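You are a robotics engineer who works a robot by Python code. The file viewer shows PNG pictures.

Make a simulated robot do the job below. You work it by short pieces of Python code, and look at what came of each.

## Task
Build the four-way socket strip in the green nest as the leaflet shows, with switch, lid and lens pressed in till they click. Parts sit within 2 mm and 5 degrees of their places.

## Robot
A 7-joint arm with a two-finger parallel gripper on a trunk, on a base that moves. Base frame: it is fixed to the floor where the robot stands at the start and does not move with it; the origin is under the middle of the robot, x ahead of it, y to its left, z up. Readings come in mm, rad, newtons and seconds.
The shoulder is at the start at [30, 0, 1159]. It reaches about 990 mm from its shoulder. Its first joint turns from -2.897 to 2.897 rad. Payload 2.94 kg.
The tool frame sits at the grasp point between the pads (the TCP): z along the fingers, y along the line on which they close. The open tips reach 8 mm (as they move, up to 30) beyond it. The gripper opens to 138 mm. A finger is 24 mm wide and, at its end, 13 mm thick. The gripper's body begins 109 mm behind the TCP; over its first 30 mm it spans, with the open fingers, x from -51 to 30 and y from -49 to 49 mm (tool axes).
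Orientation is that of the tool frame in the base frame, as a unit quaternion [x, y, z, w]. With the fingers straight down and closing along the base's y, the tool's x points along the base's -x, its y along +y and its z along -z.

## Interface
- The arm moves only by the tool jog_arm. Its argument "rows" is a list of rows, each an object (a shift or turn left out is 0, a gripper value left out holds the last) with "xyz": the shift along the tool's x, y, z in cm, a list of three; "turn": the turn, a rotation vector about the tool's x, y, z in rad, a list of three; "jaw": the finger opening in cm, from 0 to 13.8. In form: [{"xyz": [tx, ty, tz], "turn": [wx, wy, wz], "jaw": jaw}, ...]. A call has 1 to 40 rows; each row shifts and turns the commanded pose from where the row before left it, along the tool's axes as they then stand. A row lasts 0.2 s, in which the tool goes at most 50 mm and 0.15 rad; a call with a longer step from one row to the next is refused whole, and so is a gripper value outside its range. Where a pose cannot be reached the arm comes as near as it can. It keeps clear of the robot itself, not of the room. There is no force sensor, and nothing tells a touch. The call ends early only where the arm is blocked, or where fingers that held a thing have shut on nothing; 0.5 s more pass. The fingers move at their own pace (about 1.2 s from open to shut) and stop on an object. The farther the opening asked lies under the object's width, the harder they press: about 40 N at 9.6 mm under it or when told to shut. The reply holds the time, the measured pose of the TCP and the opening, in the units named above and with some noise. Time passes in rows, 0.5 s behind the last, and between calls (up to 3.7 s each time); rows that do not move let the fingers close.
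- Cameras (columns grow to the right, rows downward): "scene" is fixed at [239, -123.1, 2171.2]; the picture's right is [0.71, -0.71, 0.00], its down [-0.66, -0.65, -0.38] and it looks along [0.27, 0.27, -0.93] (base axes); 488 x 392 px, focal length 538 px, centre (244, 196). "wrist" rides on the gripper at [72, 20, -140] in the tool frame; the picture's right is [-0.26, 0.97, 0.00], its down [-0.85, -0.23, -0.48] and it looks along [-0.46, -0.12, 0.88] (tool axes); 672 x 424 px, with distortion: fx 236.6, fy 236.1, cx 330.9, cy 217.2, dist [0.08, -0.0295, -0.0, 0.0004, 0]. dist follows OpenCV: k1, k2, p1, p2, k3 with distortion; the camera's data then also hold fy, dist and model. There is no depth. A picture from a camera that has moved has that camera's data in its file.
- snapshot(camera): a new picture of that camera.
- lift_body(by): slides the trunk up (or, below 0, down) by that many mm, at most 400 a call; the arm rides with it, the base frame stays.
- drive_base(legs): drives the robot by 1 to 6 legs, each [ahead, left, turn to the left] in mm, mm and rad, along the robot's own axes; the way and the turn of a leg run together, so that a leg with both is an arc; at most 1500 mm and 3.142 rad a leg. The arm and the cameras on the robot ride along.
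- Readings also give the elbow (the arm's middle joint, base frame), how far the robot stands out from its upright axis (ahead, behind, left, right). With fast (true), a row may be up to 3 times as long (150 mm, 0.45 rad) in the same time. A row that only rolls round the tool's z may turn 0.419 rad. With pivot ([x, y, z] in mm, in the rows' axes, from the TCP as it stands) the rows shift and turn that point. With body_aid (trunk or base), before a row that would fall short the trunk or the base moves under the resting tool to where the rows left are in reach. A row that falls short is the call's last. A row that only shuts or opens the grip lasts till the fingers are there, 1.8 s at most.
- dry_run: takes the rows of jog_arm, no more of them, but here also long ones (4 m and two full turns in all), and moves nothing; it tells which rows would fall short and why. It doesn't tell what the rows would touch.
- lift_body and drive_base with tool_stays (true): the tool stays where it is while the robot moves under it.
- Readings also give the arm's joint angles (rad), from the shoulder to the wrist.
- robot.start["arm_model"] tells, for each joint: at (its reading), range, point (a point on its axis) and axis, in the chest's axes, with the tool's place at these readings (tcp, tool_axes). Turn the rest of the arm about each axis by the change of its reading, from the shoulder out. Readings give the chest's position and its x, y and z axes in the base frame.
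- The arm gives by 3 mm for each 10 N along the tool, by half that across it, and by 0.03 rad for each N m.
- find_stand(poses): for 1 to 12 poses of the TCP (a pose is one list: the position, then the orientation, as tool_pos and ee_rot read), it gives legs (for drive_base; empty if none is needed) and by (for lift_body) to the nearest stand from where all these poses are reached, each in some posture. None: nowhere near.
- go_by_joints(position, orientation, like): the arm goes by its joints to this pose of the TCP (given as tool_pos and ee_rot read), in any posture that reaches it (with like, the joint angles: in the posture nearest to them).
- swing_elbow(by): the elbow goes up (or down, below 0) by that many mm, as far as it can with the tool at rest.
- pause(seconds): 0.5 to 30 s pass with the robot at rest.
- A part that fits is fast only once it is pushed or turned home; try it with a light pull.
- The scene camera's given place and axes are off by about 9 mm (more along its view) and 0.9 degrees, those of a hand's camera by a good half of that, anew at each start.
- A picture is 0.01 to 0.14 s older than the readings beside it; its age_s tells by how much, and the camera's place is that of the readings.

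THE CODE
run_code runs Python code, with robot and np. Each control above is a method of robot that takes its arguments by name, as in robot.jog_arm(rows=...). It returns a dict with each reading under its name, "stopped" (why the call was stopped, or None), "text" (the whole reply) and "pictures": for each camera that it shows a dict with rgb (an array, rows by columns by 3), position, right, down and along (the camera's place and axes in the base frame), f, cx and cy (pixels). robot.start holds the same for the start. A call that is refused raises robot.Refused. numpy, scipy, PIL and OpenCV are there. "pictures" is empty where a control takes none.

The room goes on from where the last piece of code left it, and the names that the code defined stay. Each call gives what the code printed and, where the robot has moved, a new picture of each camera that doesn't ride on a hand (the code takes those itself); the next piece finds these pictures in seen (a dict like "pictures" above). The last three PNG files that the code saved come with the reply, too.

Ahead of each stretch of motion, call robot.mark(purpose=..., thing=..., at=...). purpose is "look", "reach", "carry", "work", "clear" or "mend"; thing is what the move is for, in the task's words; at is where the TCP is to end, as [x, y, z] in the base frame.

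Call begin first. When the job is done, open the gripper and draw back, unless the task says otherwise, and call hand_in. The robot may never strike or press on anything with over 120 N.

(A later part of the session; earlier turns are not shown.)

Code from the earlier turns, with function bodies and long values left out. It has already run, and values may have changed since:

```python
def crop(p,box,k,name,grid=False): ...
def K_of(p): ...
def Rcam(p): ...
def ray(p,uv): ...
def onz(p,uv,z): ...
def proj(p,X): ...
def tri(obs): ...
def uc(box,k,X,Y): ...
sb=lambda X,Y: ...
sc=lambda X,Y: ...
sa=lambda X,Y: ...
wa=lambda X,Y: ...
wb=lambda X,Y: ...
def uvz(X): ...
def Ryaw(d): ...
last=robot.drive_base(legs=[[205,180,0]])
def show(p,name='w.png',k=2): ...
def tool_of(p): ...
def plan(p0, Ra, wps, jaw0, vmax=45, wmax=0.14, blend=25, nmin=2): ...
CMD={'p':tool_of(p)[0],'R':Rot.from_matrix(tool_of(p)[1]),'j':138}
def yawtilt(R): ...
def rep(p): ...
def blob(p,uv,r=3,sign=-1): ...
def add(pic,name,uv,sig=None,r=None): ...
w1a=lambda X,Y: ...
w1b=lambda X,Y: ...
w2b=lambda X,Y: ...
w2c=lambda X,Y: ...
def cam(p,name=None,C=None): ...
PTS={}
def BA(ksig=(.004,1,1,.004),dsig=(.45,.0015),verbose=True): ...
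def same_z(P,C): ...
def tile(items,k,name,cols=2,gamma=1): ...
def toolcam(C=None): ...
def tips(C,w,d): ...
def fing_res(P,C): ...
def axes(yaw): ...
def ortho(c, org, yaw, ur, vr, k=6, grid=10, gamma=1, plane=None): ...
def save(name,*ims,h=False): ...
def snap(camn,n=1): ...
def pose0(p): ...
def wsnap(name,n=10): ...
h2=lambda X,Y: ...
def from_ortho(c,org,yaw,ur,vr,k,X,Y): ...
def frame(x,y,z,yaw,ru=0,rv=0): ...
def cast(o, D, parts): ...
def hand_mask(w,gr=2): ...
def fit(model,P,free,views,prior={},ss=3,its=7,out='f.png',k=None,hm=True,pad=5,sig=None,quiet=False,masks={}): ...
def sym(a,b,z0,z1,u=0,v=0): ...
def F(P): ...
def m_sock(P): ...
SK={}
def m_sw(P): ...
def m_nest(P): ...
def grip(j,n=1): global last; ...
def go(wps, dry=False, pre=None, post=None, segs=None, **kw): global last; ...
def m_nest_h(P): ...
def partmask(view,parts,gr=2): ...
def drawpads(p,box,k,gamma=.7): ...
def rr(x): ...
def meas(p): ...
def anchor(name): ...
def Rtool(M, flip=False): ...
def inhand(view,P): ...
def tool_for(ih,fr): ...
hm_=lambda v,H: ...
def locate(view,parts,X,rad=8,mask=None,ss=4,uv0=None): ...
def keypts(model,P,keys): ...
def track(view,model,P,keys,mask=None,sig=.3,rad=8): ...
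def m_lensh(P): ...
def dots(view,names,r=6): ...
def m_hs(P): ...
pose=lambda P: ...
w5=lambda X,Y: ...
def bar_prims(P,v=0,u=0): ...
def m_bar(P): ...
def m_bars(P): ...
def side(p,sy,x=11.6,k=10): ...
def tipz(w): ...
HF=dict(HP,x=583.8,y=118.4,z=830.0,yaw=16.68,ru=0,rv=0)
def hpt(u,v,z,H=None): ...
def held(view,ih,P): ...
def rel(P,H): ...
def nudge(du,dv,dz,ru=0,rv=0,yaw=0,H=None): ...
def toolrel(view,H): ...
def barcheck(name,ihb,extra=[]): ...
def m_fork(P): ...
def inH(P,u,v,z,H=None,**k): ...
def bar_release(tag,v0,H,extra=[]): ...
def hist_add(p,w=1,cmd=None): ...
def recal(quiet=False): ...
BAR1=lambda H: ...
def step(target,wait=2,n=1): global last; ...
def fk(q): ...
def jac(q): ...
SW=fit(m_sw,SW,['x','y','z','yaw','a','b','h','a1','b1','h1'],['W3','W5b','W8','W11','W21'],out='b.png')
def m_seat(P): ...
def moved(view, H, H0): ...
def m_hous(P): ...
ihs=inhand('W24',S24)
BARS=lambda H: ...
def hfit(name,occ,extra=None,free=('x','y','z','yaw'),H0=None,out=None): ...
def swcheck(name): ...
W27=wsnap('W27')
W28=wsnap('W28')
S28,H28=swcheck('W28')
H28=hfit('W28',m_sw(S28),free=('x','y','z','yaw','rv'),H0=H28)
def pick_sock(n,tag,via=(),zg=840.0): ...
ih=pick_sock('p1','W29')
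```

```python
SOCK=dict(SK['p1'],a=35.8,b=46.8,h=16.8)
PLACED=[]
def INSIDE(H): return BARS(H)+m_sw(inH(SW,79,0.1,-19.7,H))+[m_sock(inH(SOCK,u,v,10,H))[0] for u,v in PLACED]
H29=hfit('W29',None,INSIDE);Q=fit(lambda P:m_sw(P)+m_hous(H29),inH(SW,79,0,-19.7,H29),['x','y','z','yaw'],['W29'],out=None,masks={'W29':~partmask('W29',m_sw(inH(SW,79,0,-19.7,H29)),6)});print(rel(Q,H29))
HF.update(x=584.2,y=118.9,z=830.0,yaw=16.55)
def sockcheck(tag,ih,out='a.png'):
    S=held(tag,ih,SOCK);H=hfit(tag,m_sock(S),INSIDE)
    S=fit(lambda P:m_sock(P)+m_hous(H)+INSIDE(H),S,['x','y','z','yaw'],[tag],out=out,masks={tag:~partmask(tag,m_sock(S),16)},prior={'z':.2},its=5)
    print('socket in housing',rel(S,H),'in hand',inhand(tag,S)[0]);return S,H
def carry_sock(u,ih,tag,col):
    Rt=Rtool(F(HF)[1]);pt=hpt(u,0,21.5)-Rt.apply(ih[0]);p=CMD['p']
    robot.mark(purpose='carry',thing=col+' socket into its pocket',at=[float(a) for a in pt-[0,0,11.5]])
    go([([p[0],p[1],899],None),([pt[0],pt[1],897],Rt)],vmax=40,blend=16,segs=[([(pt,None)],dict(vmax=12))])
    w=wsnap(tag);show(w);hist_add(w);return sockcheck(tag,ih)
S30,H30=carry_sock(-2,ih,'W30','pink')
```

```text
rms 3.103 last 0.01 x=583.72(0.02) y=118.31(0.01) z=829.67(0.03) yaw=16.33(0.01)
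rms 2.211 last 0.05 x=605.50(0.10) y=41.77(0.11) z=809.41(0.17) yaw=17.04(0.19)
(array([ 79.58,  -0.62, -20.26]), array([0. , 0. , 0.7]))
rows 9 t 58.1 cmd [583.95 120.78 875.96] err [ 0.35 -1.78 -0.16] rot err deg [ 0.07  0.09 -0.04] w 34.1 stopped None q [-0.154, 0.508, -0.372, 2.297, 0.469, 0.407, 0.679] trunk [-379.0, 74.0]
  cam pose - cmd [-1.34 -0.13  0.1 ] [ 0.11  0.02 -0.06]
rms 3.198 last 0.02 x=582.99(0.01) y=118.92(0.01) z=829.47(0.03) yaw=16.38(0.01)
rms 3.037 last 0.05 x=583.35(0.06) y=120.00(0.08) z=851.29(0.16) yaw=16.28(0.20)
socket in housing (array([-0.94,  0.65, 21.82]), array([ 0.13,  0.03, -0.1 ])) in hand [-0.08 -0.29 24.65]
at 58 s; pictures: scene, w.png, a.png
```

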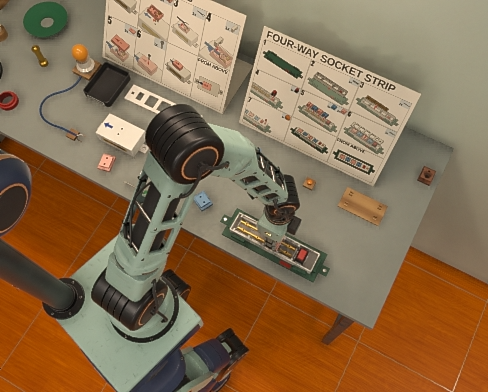

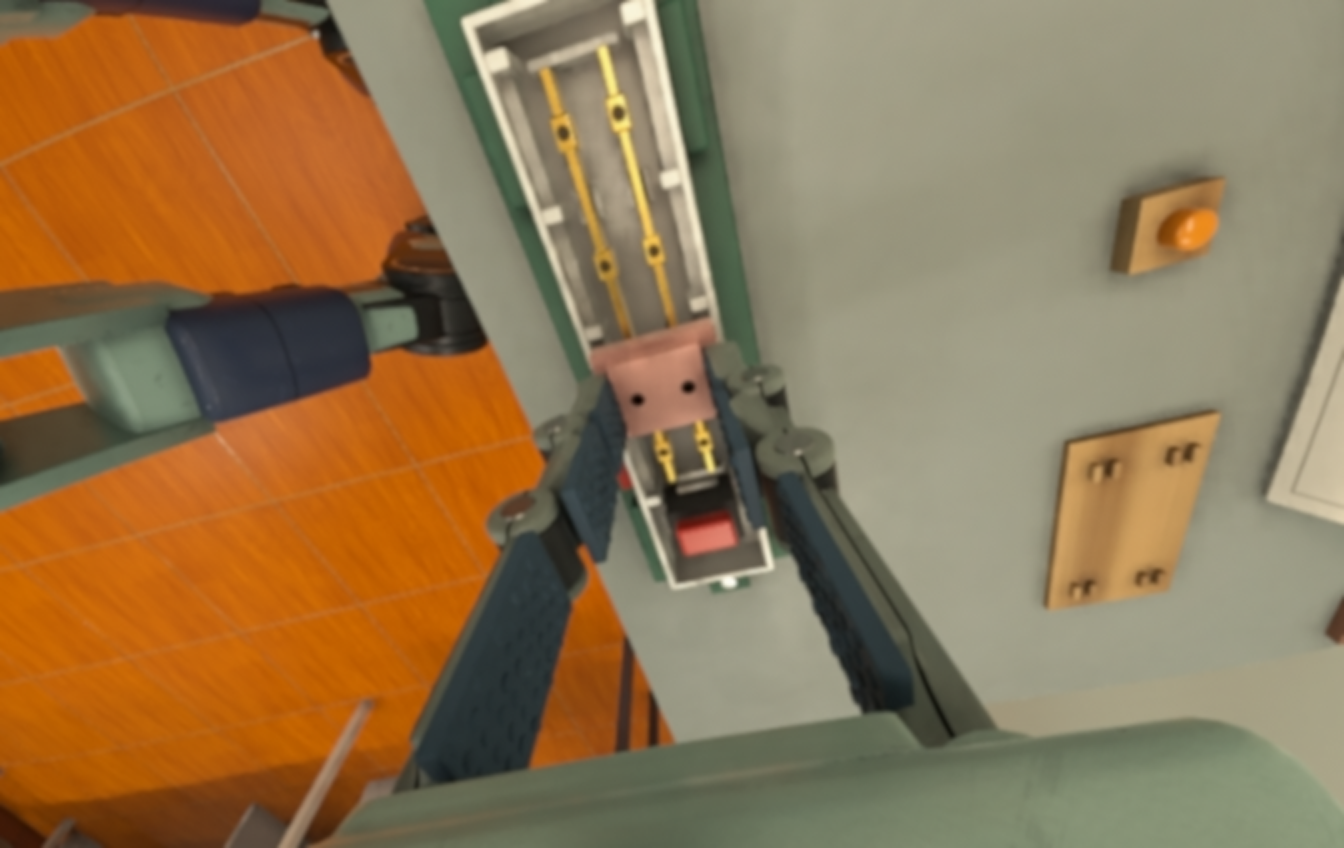

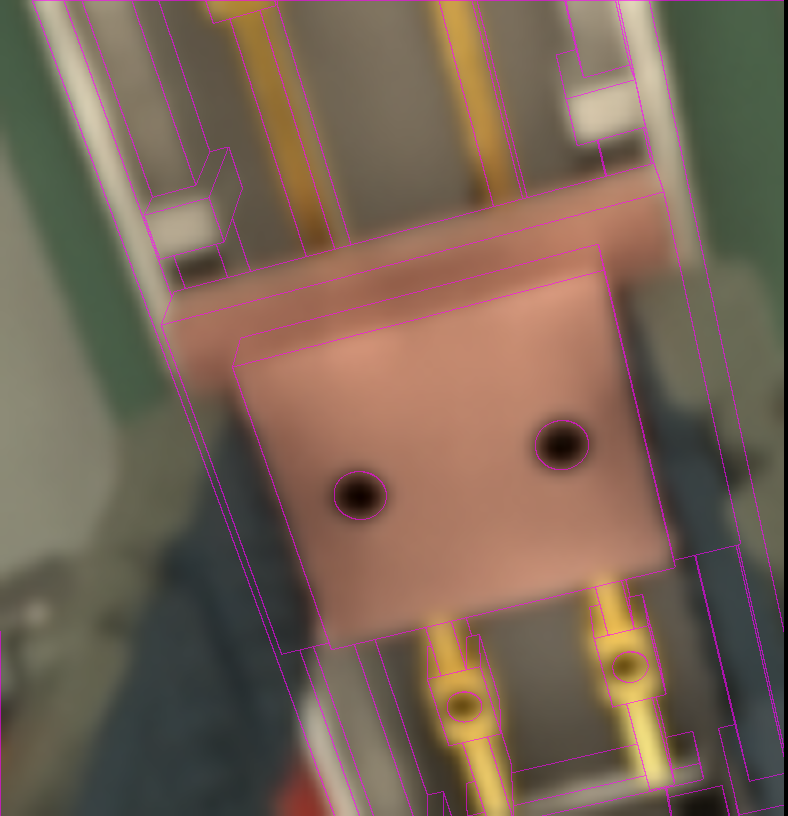

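```python
def lower_sock(u,S,H,ih,tag):
    a,r_=rel(S,H);du,dv=u-a[0],-a[1]
    go([nudge(du,dv,-2.5,0,0,-r_[2]*.5),nudge(du,dv,9.6-a[2],0,0,-r_[2]*.5)],vmax=4,blend=.5)
    wsnap(tag);return sockcheck(tag,ih)
S31,H31=lower_sock(-2,S30,H30,ih,'W31')
```

```text
rows 5 t 59.3 cmd [583.02 121.61 863.74] err [-0.42 -1.21  0.76] rot err deg [ 0.07  0.09 -0.09] w 34.1 stopped None q [-0.134, 0.538, -0.344, 2.297, 0.492, 0.375, 0.663] trunk [-379.0, 74.0]
  cam pose - cmd [-1.75 -0.05  1.92] [ 0.03  0.17 -0.24]
rms 3.136 last 0.04 x=583.10(0.01) y=118.85(0.01) z=829.42(0.02) yaw=16.44(0.01)
rms 2.802 last 0.10 x=581.92(0.05) y=121.29(0.08) z=840.45(0.15) yaw=16.70(0.21)
socket in housing (array([-2.67, -0.43, 11.03]), array([0.07, 0.02, 0.27])) in hand [ 0.18 -0.3  24.18]
at 59 s; pictures: scene, a.png
```

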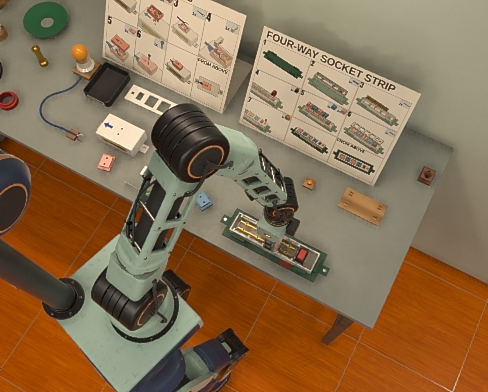

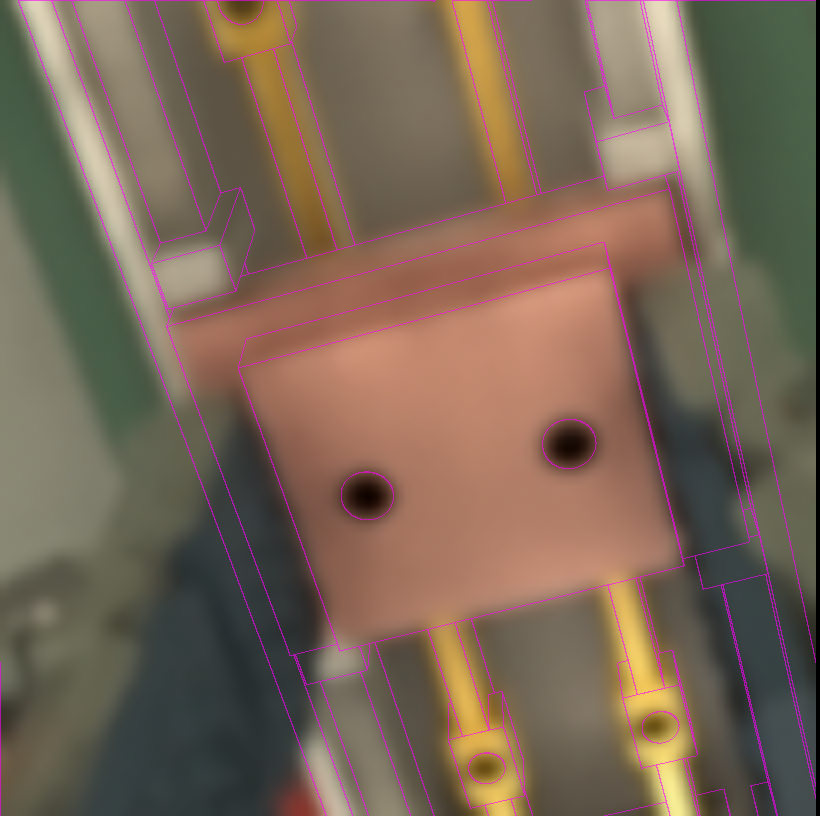

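```python
PLACED.append((-2.6,-.4));HF.update(x=583.3,y=118.9,z=829.7,yaw=16.42)
for n in('b1','b2'): SK[n]=fit(m_sock,{**SOCK,**{k:SK[n][k] for k in('x','y','yaw')}},['x','y','z','yaw'],['W2','W3','W4'],out=None)
SK['p2']=fit(m_sock,{**SOCK,**{k:SK['p2'][k] for k in('x','y','yaw')}},['x','y','yaw'],['W0','W1'],out=None)
def release(thing,j):
    robot.mark(purpose='clear',thing=thing,at=[float(a) for a in CMD['p']]);grip(j)
release('pink socket',50)
ih=pick_sock('b2','W32')
if 32<last['gripper_width']<36: S33,H33=carry_sock(40,ih,'W33','blue')
```

```text
rms 1.678 last 0.12 x=533.90(0.03) y=339.87(0.01) z=815.28(0.05) yaw=79.79(0.04)
rms 1.581 last 0.05 x=728.79(0.02) y=341.05(0.01) z=815.24(0.04) yaw=30.14(0.04)
rms 2.001 last 0.03 x=422.00(0.03) y=612.95(0.03) yaw=28.51(0.10)
grip w 50.0 [583.5, 119.8, 863.8] None t 60.1
rows 14 t 63.7 cmd [728.79 341.05 840.  ] err [-0.19  2.95  0.1 ] rot err deg [0.   0.   0.01] w 34.0 stopped None q [-0.553, 0.857, -0.325, 1.698, 0.405, 0.653, 1.059] trunk [-379.0, 74.0]
  cam pose - cmd [-0.52  1.73 -1.44] [-0.03 -0.06 -0.1 ]
recal [-0.19  0.05 -0.08] [-0.    0.01  0.02]
rms 1.407 last 0.01 x=729.26(0.04) y=340.72(0.06) z=815.17(0.14) yaw=30.55(0.14)
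[-1.98 -0.34 24.38] [-57.3    0.44  -0.02]
rows 13 t 66.6 cmd [594.38  82.53 875.58] err [ 1.52 -1.23 -0.58] rot err deg [-0.3   0.37  0.16] w 34.0 stopped None q [-0.082, 0.548, -0.398, 2.229, 0.469, 0.449, 0.595] trunk [-379.0, 74.0]
  cam pose - cmd [ 1.37 -1.94  0.43] [-0.25  0.34  0.24]
rms 3.312 last 0.04 x=583.31(0.01) y=118.57(0.02) z=829.89(0.04) yaw=16.45(0.01)
rms 1.913 last 0.03 x=595.54(0.04) y=79.30(0.07) z=851.20(0.14) yaw=16.41(0.14)
socket in housing (array([41.12,  0.6 , 21.31]), array([-0.29, -0.09, -0.04])) in hand [-2.09 -0.31 24.34]
at 67 s; pictures: scene, w.png, a.png
```

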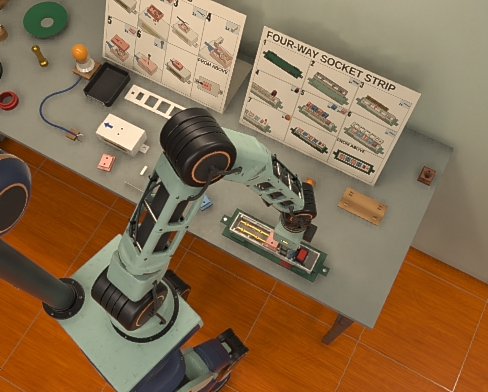

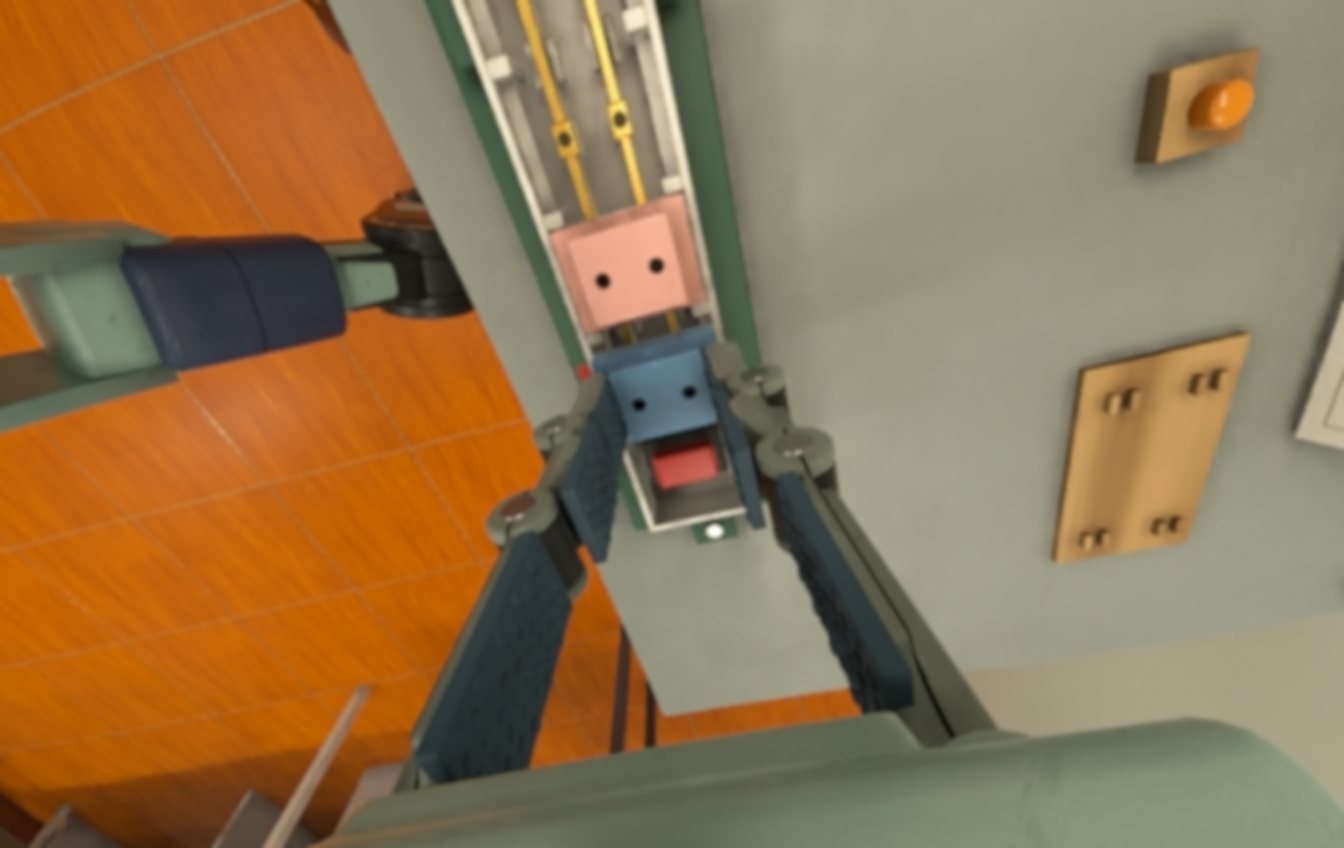

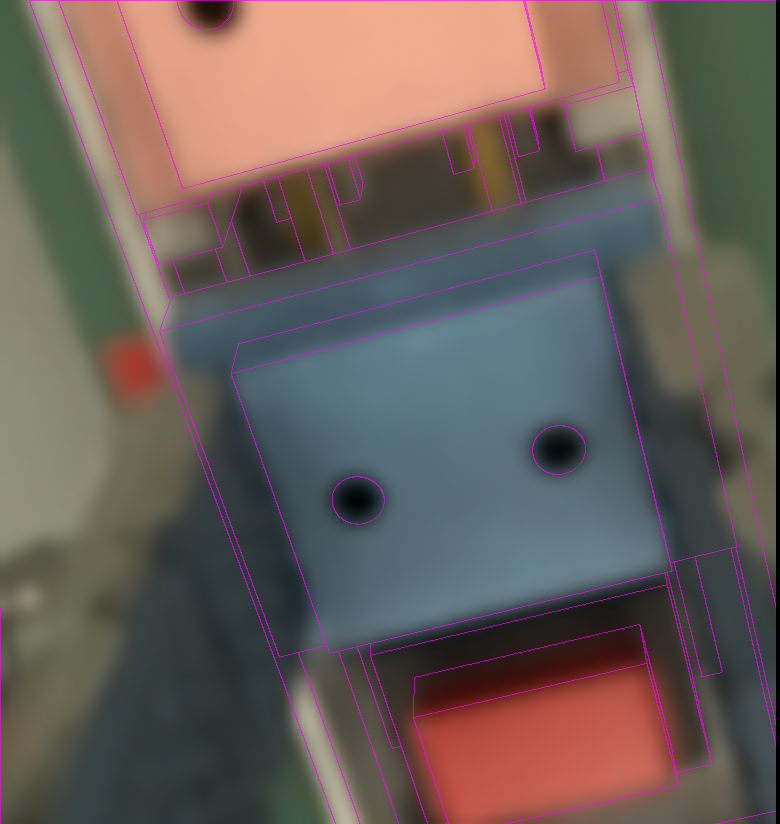

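```python
def lower_sock(u,S,H,ih,tag,g=.85):
    a,r_=rel(S,H);du,dv=(u-a[0])*g,-a[1]*g
    go([nudge(du,dv,-2.5,0,0,-r_[2]*.5),nudge(du,dv,9.4-a[2],0,0,-r_[2]*.5)],vmax=4,blend=.5)
    wsnap(tag);return sockcheck(tag,ih)
def seated(tag,u,H):
    Q=inH(SOCK,u,0,10,H);Q=fit(lambda P:m_sock(P)+m_hous(H),Q,['x','y','z','yaw'],[tag],out=None,masks={tag:~partmask(tag,m_sock(Q),5)},its=5,quiet=True);print('placed socket',rel(Q,H))
seated('W33',-2,H33)
S34,H34=lower_sock(40,S33,H33,ih,'W34')
```

```text
placed socket (array([-2.22,  0.15, 10.23]), array([0. , 0. , 0.1]))
rows 5 t 67.8 cmd [593.62  83.3  863.68] err [ 0.38 -0.8   0.72] rot err deg [ 0.09 -0.07  0.14] w 34.0 stopped None q [-0.049, 0.567, -0.361, 2.239, 0.499, 0.41, 0.564] trunk [-379.0, 74.0]
  cam pose - cmd [-1.05 -1.    0.72] [ 0.   -0.01  0.05]
rms 3.226 last 0.01 x=583.03(0.01) y=118.63(0.02) z=829.18(0.03) yaw=16.57(0.01)
rms 1.833 last 0.08 x=593.64(0.04) y=80.89(0.06) z=840.31(0.12) yaw=16.45(0.13)
socket in housing (array([39.2 , -0.59, 11.13]), array([ 0.02,  0.04, -0.11])) in hand [-1.81 -0.29 23.85]
at 68 s; pictures: scene, a.png
```

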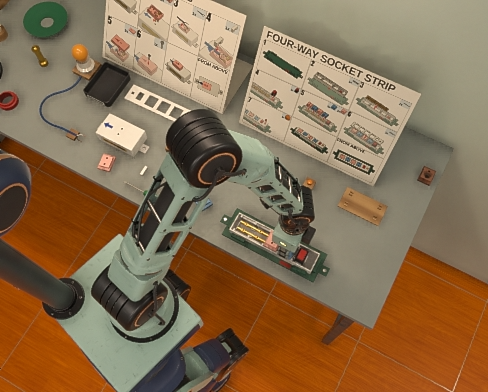

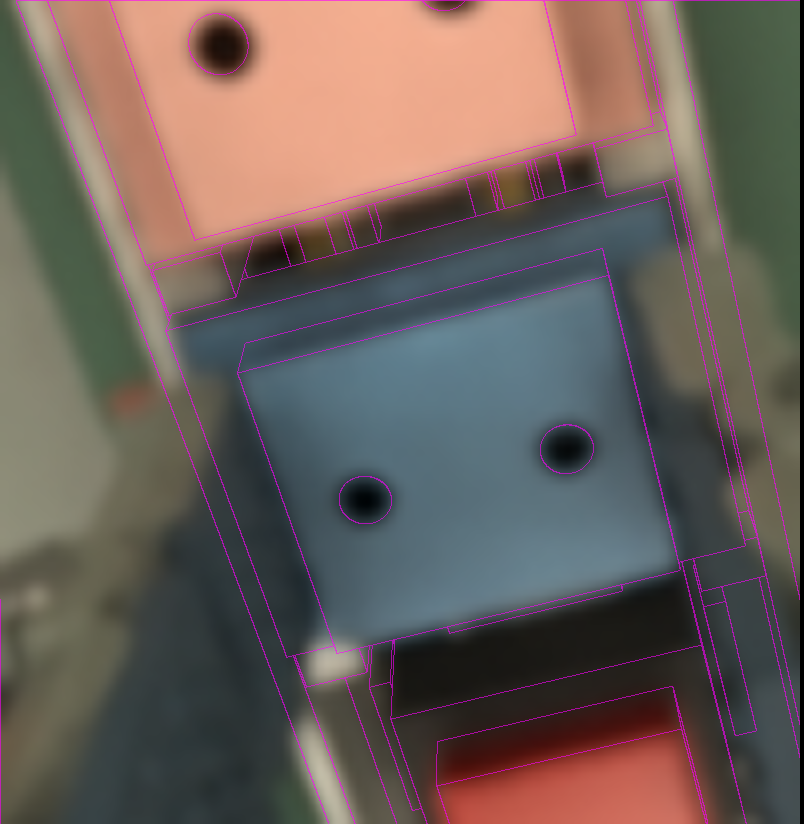

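```python
PLACED[:]=[(-2.2,.15),(39.5,-.2)];HF.update(x=583.2,y=118.8,yaw=16.47)
release('blue socket',50)
ih=pick_sock('b1','W35')
if 32<last['gripper_width']<36: S36,H36=carry_sock(-44,ih,'W36','blue')
```

```text
grip w 49.6 [594.2, 82.2, 862.3] None t 68.6
rows 15 t 72.5 cmd [533.9  339.87 840.  ] err [-0.1  -2.47 -0.2 ] rot err deg [0.   0.   0.11] w 33.8 stopped None q [-0.572, 0.571, -0.096, 2.34, 0.222, 0.237, 0.461] trunk [-379.0, 74.0]
  cam pose - cmd [-2.04 -2.23  0.5 ] [-0.04 -0.06 -0.01]
recal [-0.16 -0.3  -0.01] [-0.01  0.02  0.05]
rms 1.375 last 0.14 x=535.12(0.08) y=337.61(0.05) z=815.38(0.18) yaw=79.88(0.17)
[-2.02 -0.34 24.72] [-57.3    0.05  -0.02]
rows 14 t 75.7 cmd [570.48 163.02 875.92] err [ 0.52 -0.02  0.68] rot err deg [-0.23 -0.11  0.11] w 33.8 stopped None q [-0.318, 0.489, -0.407, 2.354, 0.517, 0.379, 0.757] trunk [-379.0, 74.0]
  cam pose - cmd [-0.1   1.49  0.38] [-0.15  0.02  0.06]
rms 2.884 last 0.01 x=582.67(0.01) y=118.84(0.01) z=830.61(0.03) yaw=16.67(0.01)
rms 2.165 last 0.01 x=570.86(0.05) y=161.26(0.07) z=851.43(0.16) yaw=16.59(0.17)
socket in housing (array([-44.03,   0.86,  20.82]), array([ 0.01, -0.11, -0.08])) in hand [-2.17 -0.41 24.85]
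at 76 s; pictures: scene, w.png, a.png
```

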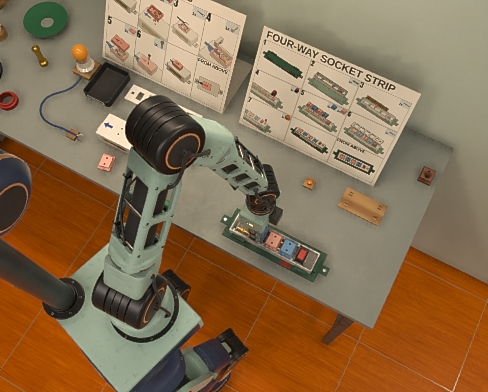

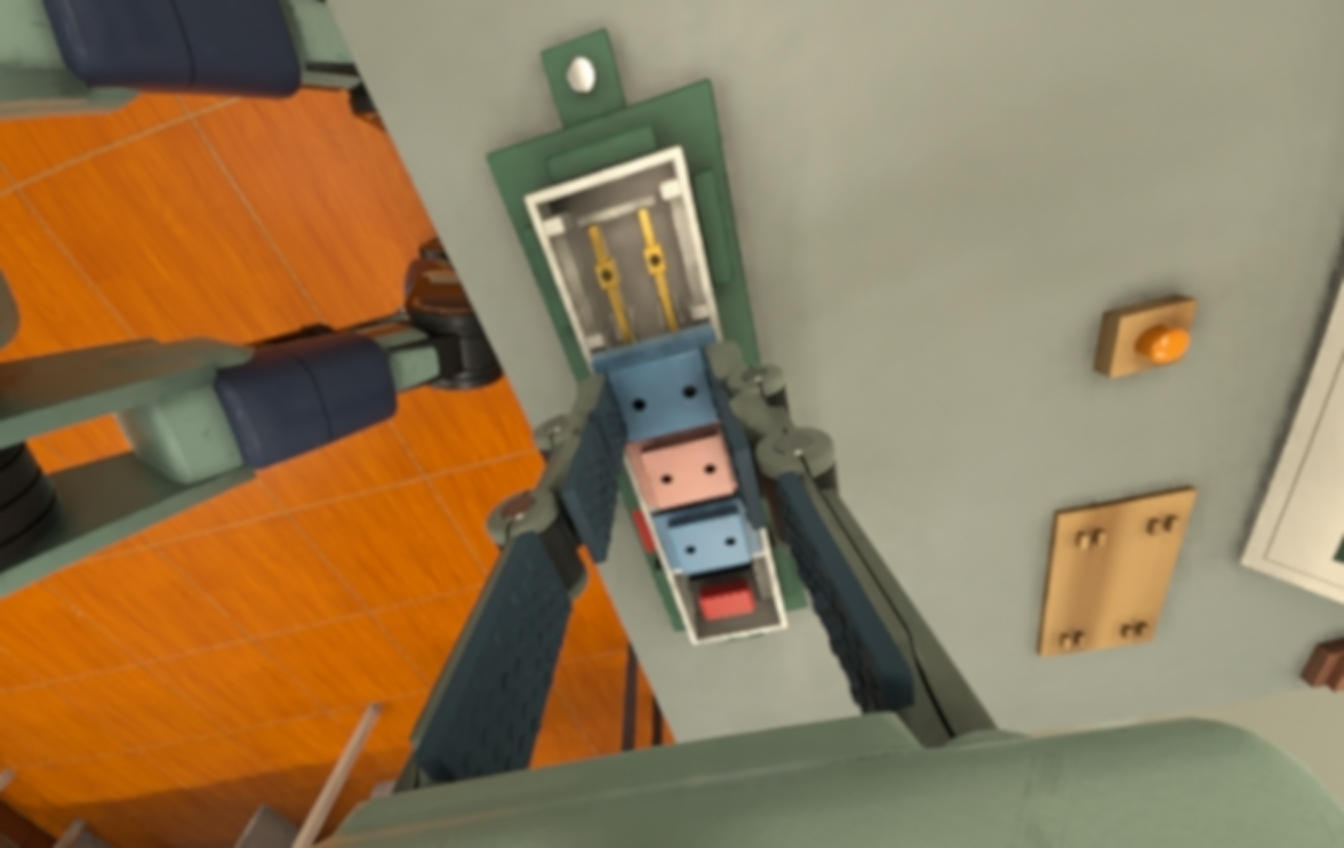

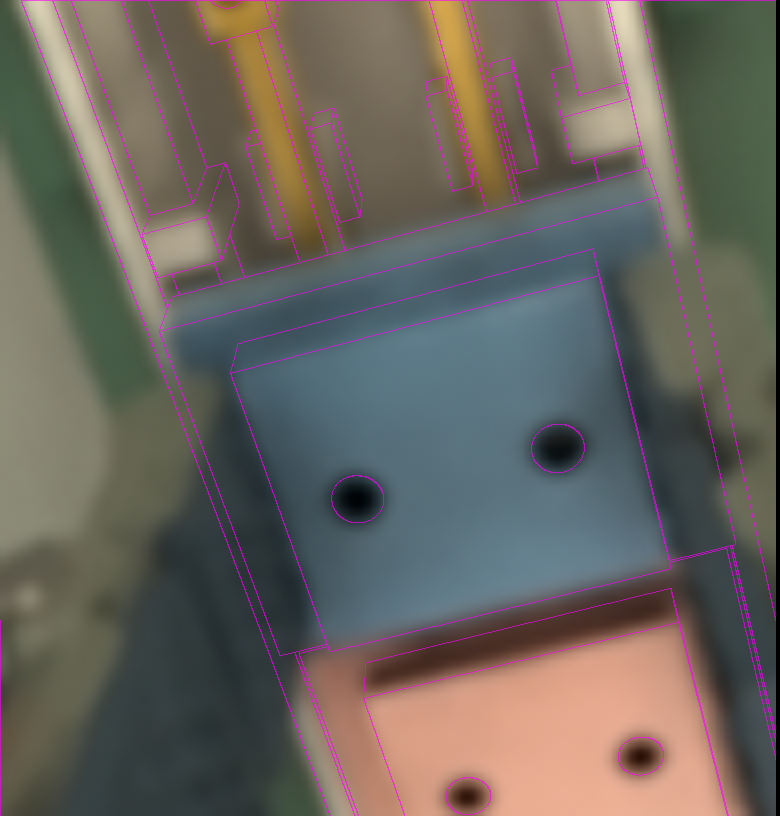

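```python
seated('W36',40,H36)
S37,H37=lower_sock(-44,S36,H36,ih,'W37',g=.75)
# lid and surroundings of the last socket, from the earlier pictures
d=PTS['lidhole']-(PTS['lidBR']+PTS['lidFR'])/2;ly=np.degrees(np.arctan2(-d[0],d[1]));lc=(PTS['lidBR']+PTS['lidFR'])/2+d/np.linalg.norm(d)*118;lc[2]=805;print(lc,ly)
save('b.png',ortho(cam('W1'),lc,ly,(-170,150),(-70,80),4),ortho(cam('S0'),lc,ly,(-170,150),(-70,80),4))
p2=F(SK['p2'])[0]
save('c.png',*[ortho(cam(v),[p2[0],p2[1],z],SK['p2']['yaw'],(-90,90),(-50,110),4) for v,z in(('W1',841),('W0',815.5))],h=True)
```

```text
placed socket (array([40.9 ,  0.14,  8.8 ]), array([ 0.  ,  0.  , -0.19]))
rows 5 t 76.9 cmd [569.87 162.82 864.5 ] err [ 1.73 -1.42  1.4 ] rot err deg [-0.23 -0.12  0.07] w 33.8 stopped None q [-0.278, 0.517, -0.367, 2.356, 0.546, 0.344, 0.724] trunk [-379.0, 74.0]
  cam pose - cmd [0.   0.42 0.14] [-0.1  -0.05 -0.04]
rms 2.971 last 0.01 x=583.53(0.01) y=118.86(0.01) z=830.56(0.03) yaw=16.62(0.01)
rms 2.073 last 0.07 x=570.75(0.05) y=160.34(0.08) z=840.60(0.15) yaw=16.40(0.20)
socket in housing (array([-43.4 ,  -0.39,  10.04]), array([ 0.03, -0.1 , -0.22])) in hand [-2.09 -0.33 24.41]
[654.21 637.73 805.  ] 17.101747395766402
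at 77 s; pictures: scene, a.png, b.png, c.png
```

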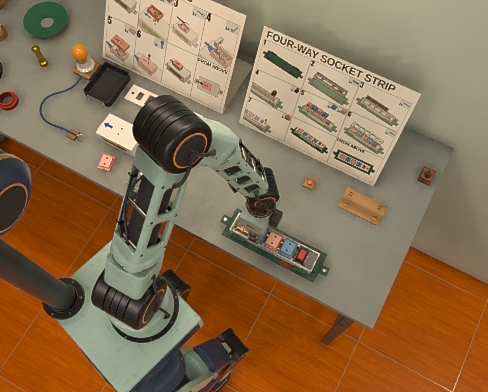

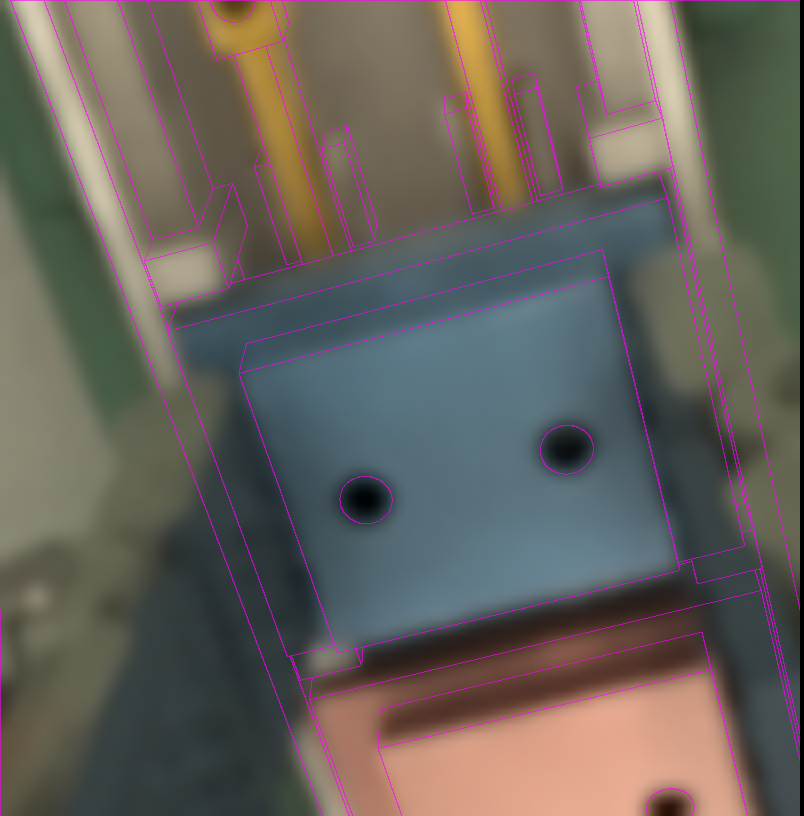

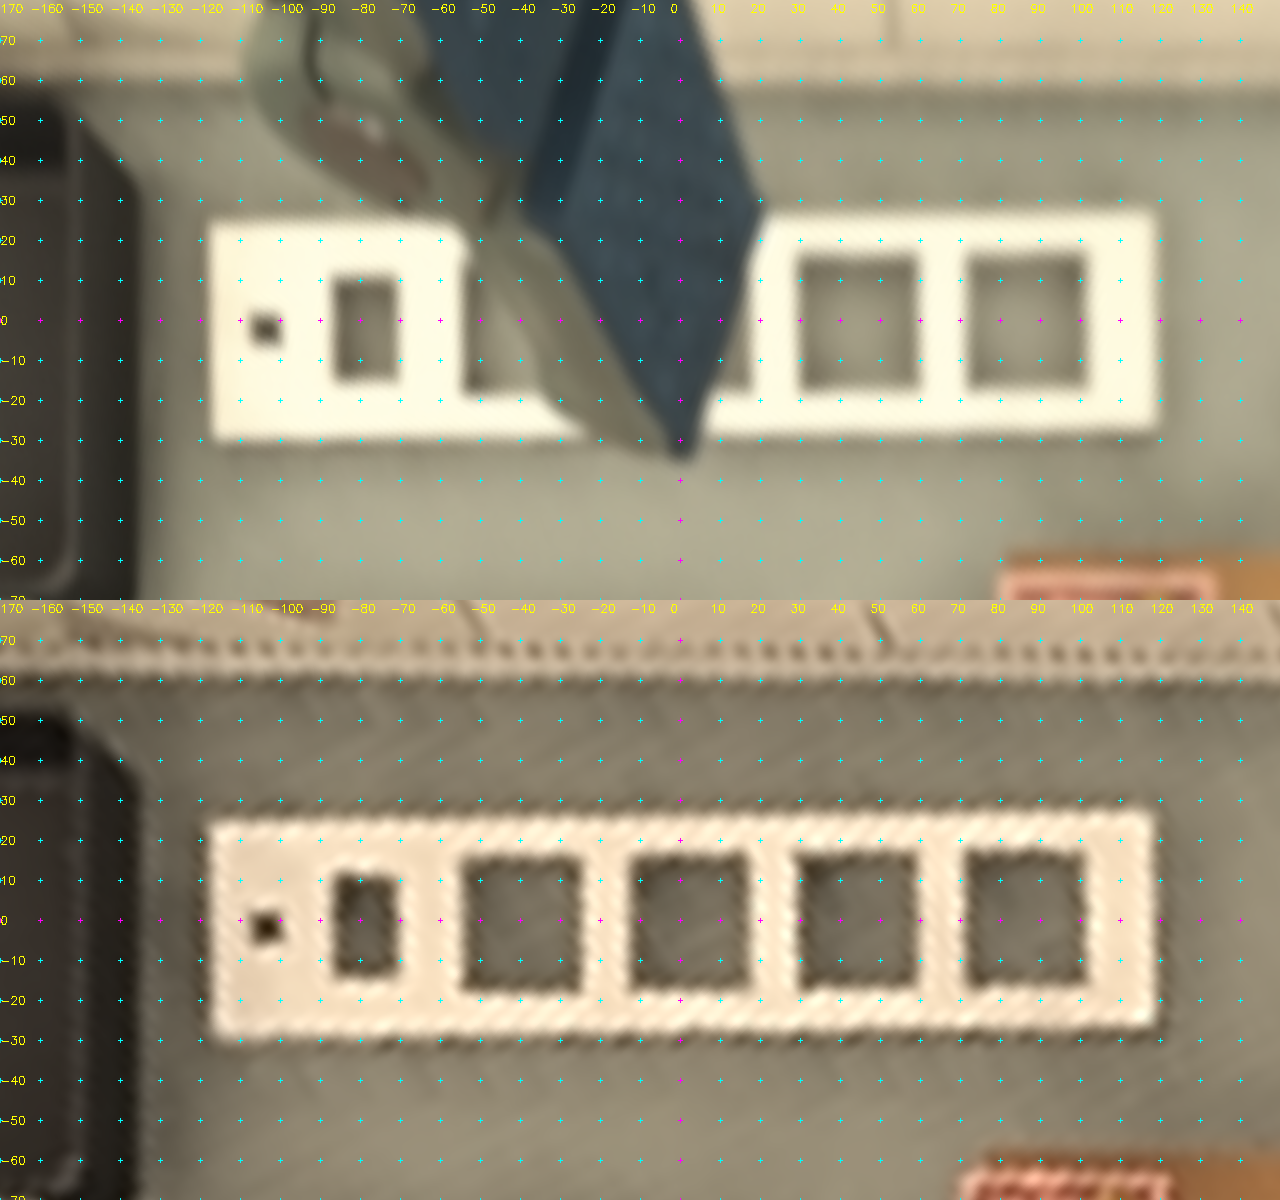

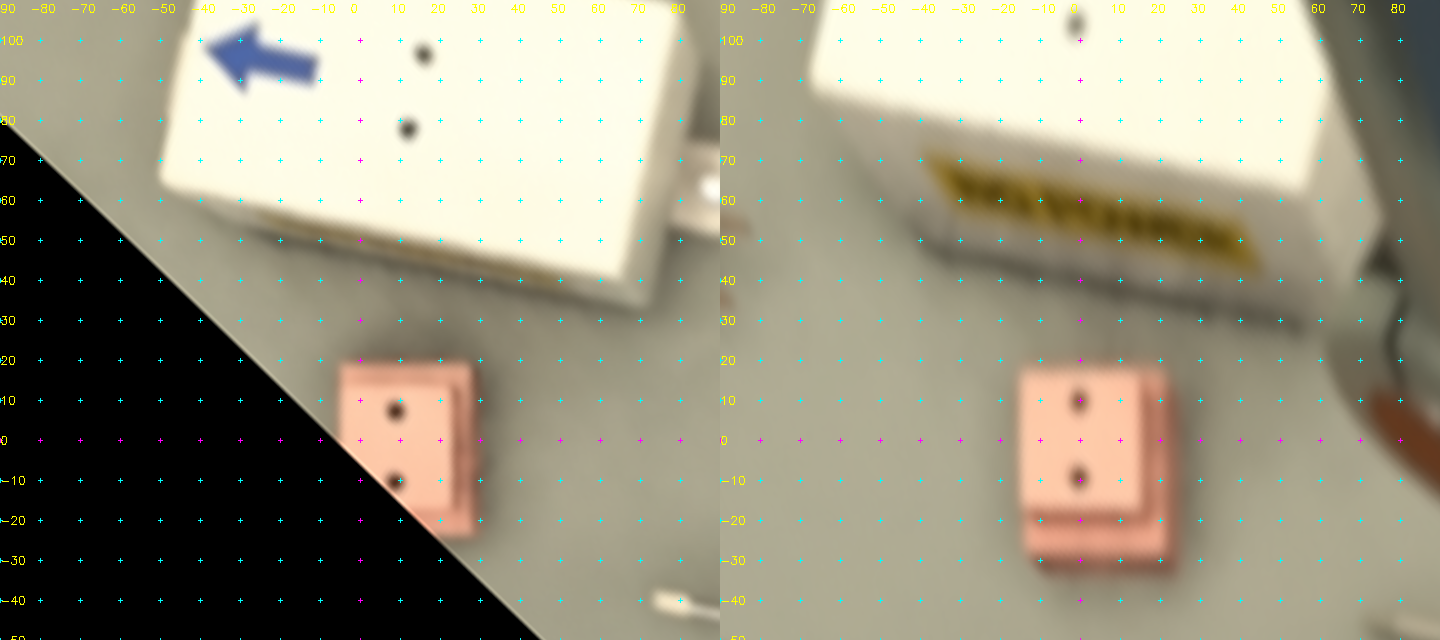

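```python
PLACED.append((-43.6,-.2))
release('blue socket',47)
t,M=F(SK['p2']);p=CMD['p']
robot.mark(purpose='reach',thing='pink socket',at=[float(t[0]),float(t[1]),840.])
go([([p[0],p[1],892],None),([t[0],t[1],886],Rtool(M))],vmax=44,blend=16,segs=[([([t[0],t[1],858],None)],dict(vmax=18))])
W38=wsnap('W38');show(W38);hist_add(W38)
Q=fit(m_sock,{**SK['p2'],'z':815.4},['x','y','z','yaw'],['W38'],out=None);print(inhand('W38',Q)[0])
crop(W38,(500,40,672,330),4,'b.png')
```

```text
grip w 46.9 [571.5, 161.3, 866.0] None t 77.4
rows 16 t 81.2 cmd [422.   612.95 858.  ] err [ 0.   -1.55  0.4 ] rot err deg [-0.22 -0.14 -0.1 ] w 46.9 stopped None q [-1.459, 0.745, -0.375, 1.887, 0.45, 0.597, 1.88] trunk [-379.0, 74.0]
  cam pose - cmd [-1.58 -0.71 -0.21] [-0.2  -0.12 -0.22]
rms 2.006 last 0.04 x=422.02(0.03) y=613.15(0.05) z=814.87(0.13) yaw=28.76(0.10)
[ 0.69  0.93 43.19]
at 81 s; pictures: scene, w.png, b.png
```

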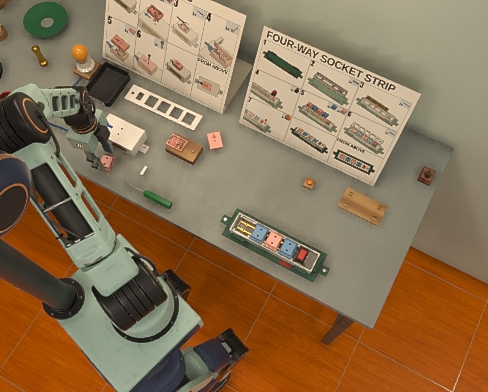

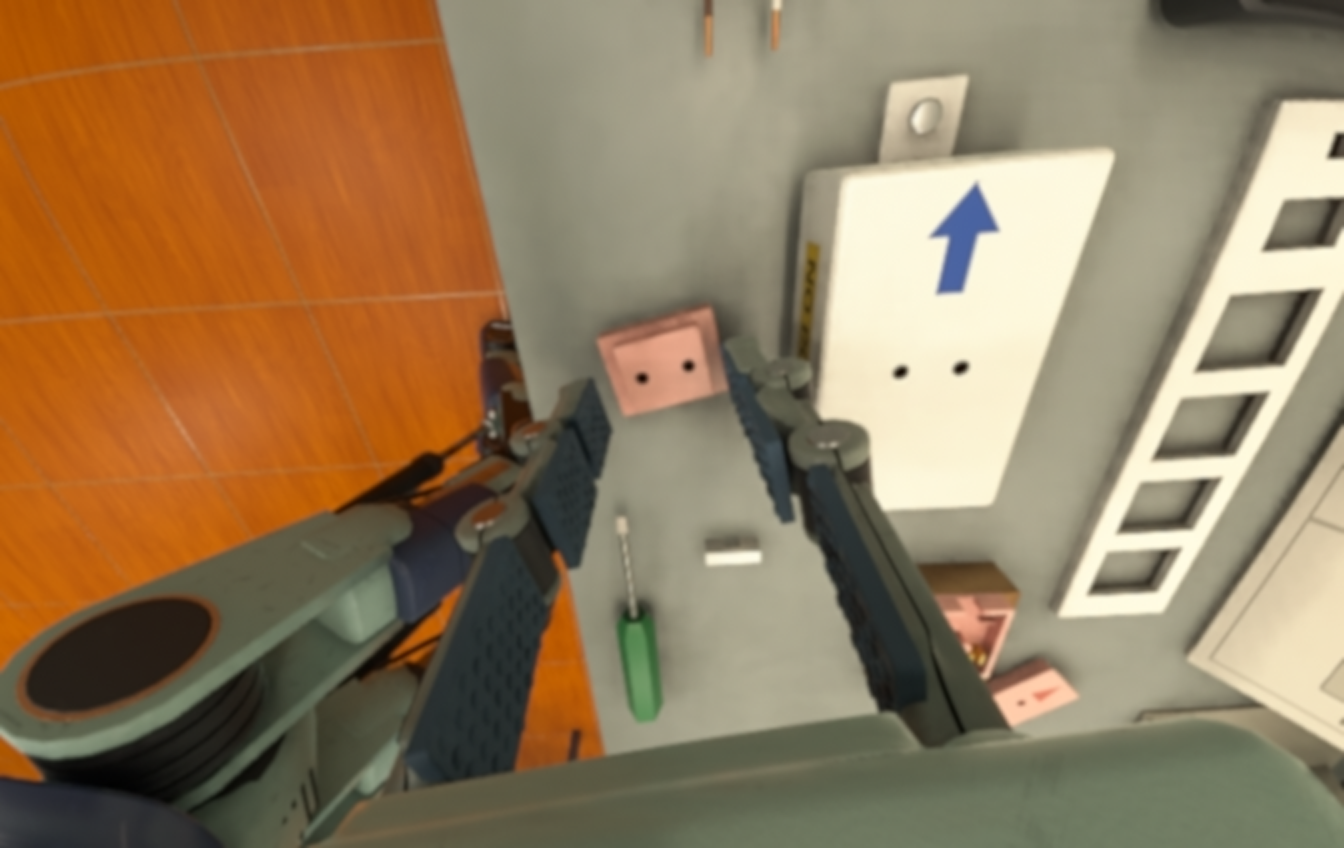

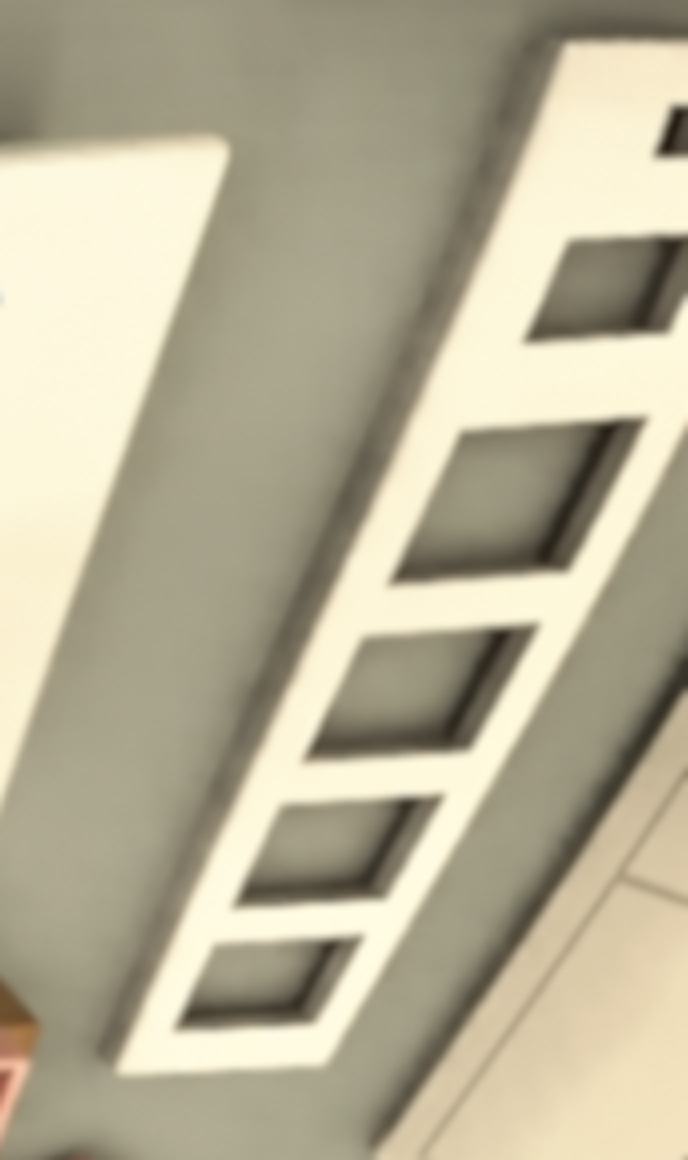

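```python
go([([422.3,613.6,839.7],None)],vmax=12,post=0)
W39=wsnap('W39');hist_add(W39);recal()
Q=fit(m_sock,{**Q,'z':815.3},['x','y','z','yaw'],['W39'],out=None,prior={'z':.3});ih=inhand('W39',Q);print(ih[0])
if 32<last['gripper_width']<36: S40,H40=carry_sock(-86,ih,'W40','pink')
```

```text
rows 4 t 82.9 cmd [422.3 613.6 839.7] err [ 0.7 -1.1 -0.5] rot err deg [-0.22 -0.14 -0.1 ] w 33.8 stopped None q [-1.443, 0.784, -0.353, 1.88, 0.466, 0.564, 1.868] trunk [-379.0, 74.0]
  cam pose - cmd [-2.41 -0.89  0.53] [-0.25 -0.03 -0.21]
recal [-0.47 -0.28 -0.15] [-0.02 -0.01  0.05]
rms 1.935 last 0.08 x=421.44(0.03) y=612.84(0.06) z=815.17(0.14) yaw=28.33(0.12)
[ 0.13 -0.29 24.54]
rows 17 t 86.7 cmd [559.13 201.23 875.74] err [ 0.37 -1.83  0.26] rot err deg [ 0.    0.   -0.05] w 33.8 stopped None q [-0.431, 0.468, -0.407, 2.393, 0.531, 0.36, 0.852] trunk [-379.0, 74.0]
  cam pose - cmd [ 0.09 -1.02  1.1 ] [-0.03 -0.03 -0.07]
rms 3.091 last 0.02 x=583.53(0.02) y=118.12(0.03) z=830.35(0.04) yaw=16.70(0.01)
rms 2.148 last 0.03 x=558.90(0.04) y=200.30(0.06) z=851.75(0.12) yaw=16.15(0.12)
socket in housing (array([-85.79,   0.03,  21.4 ]), array([ 0.03,  0.15, -0.55])) in hand [ 0.13 -0.36 24.44]
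at 87 s; pictures: scene, w.png, a.png
```

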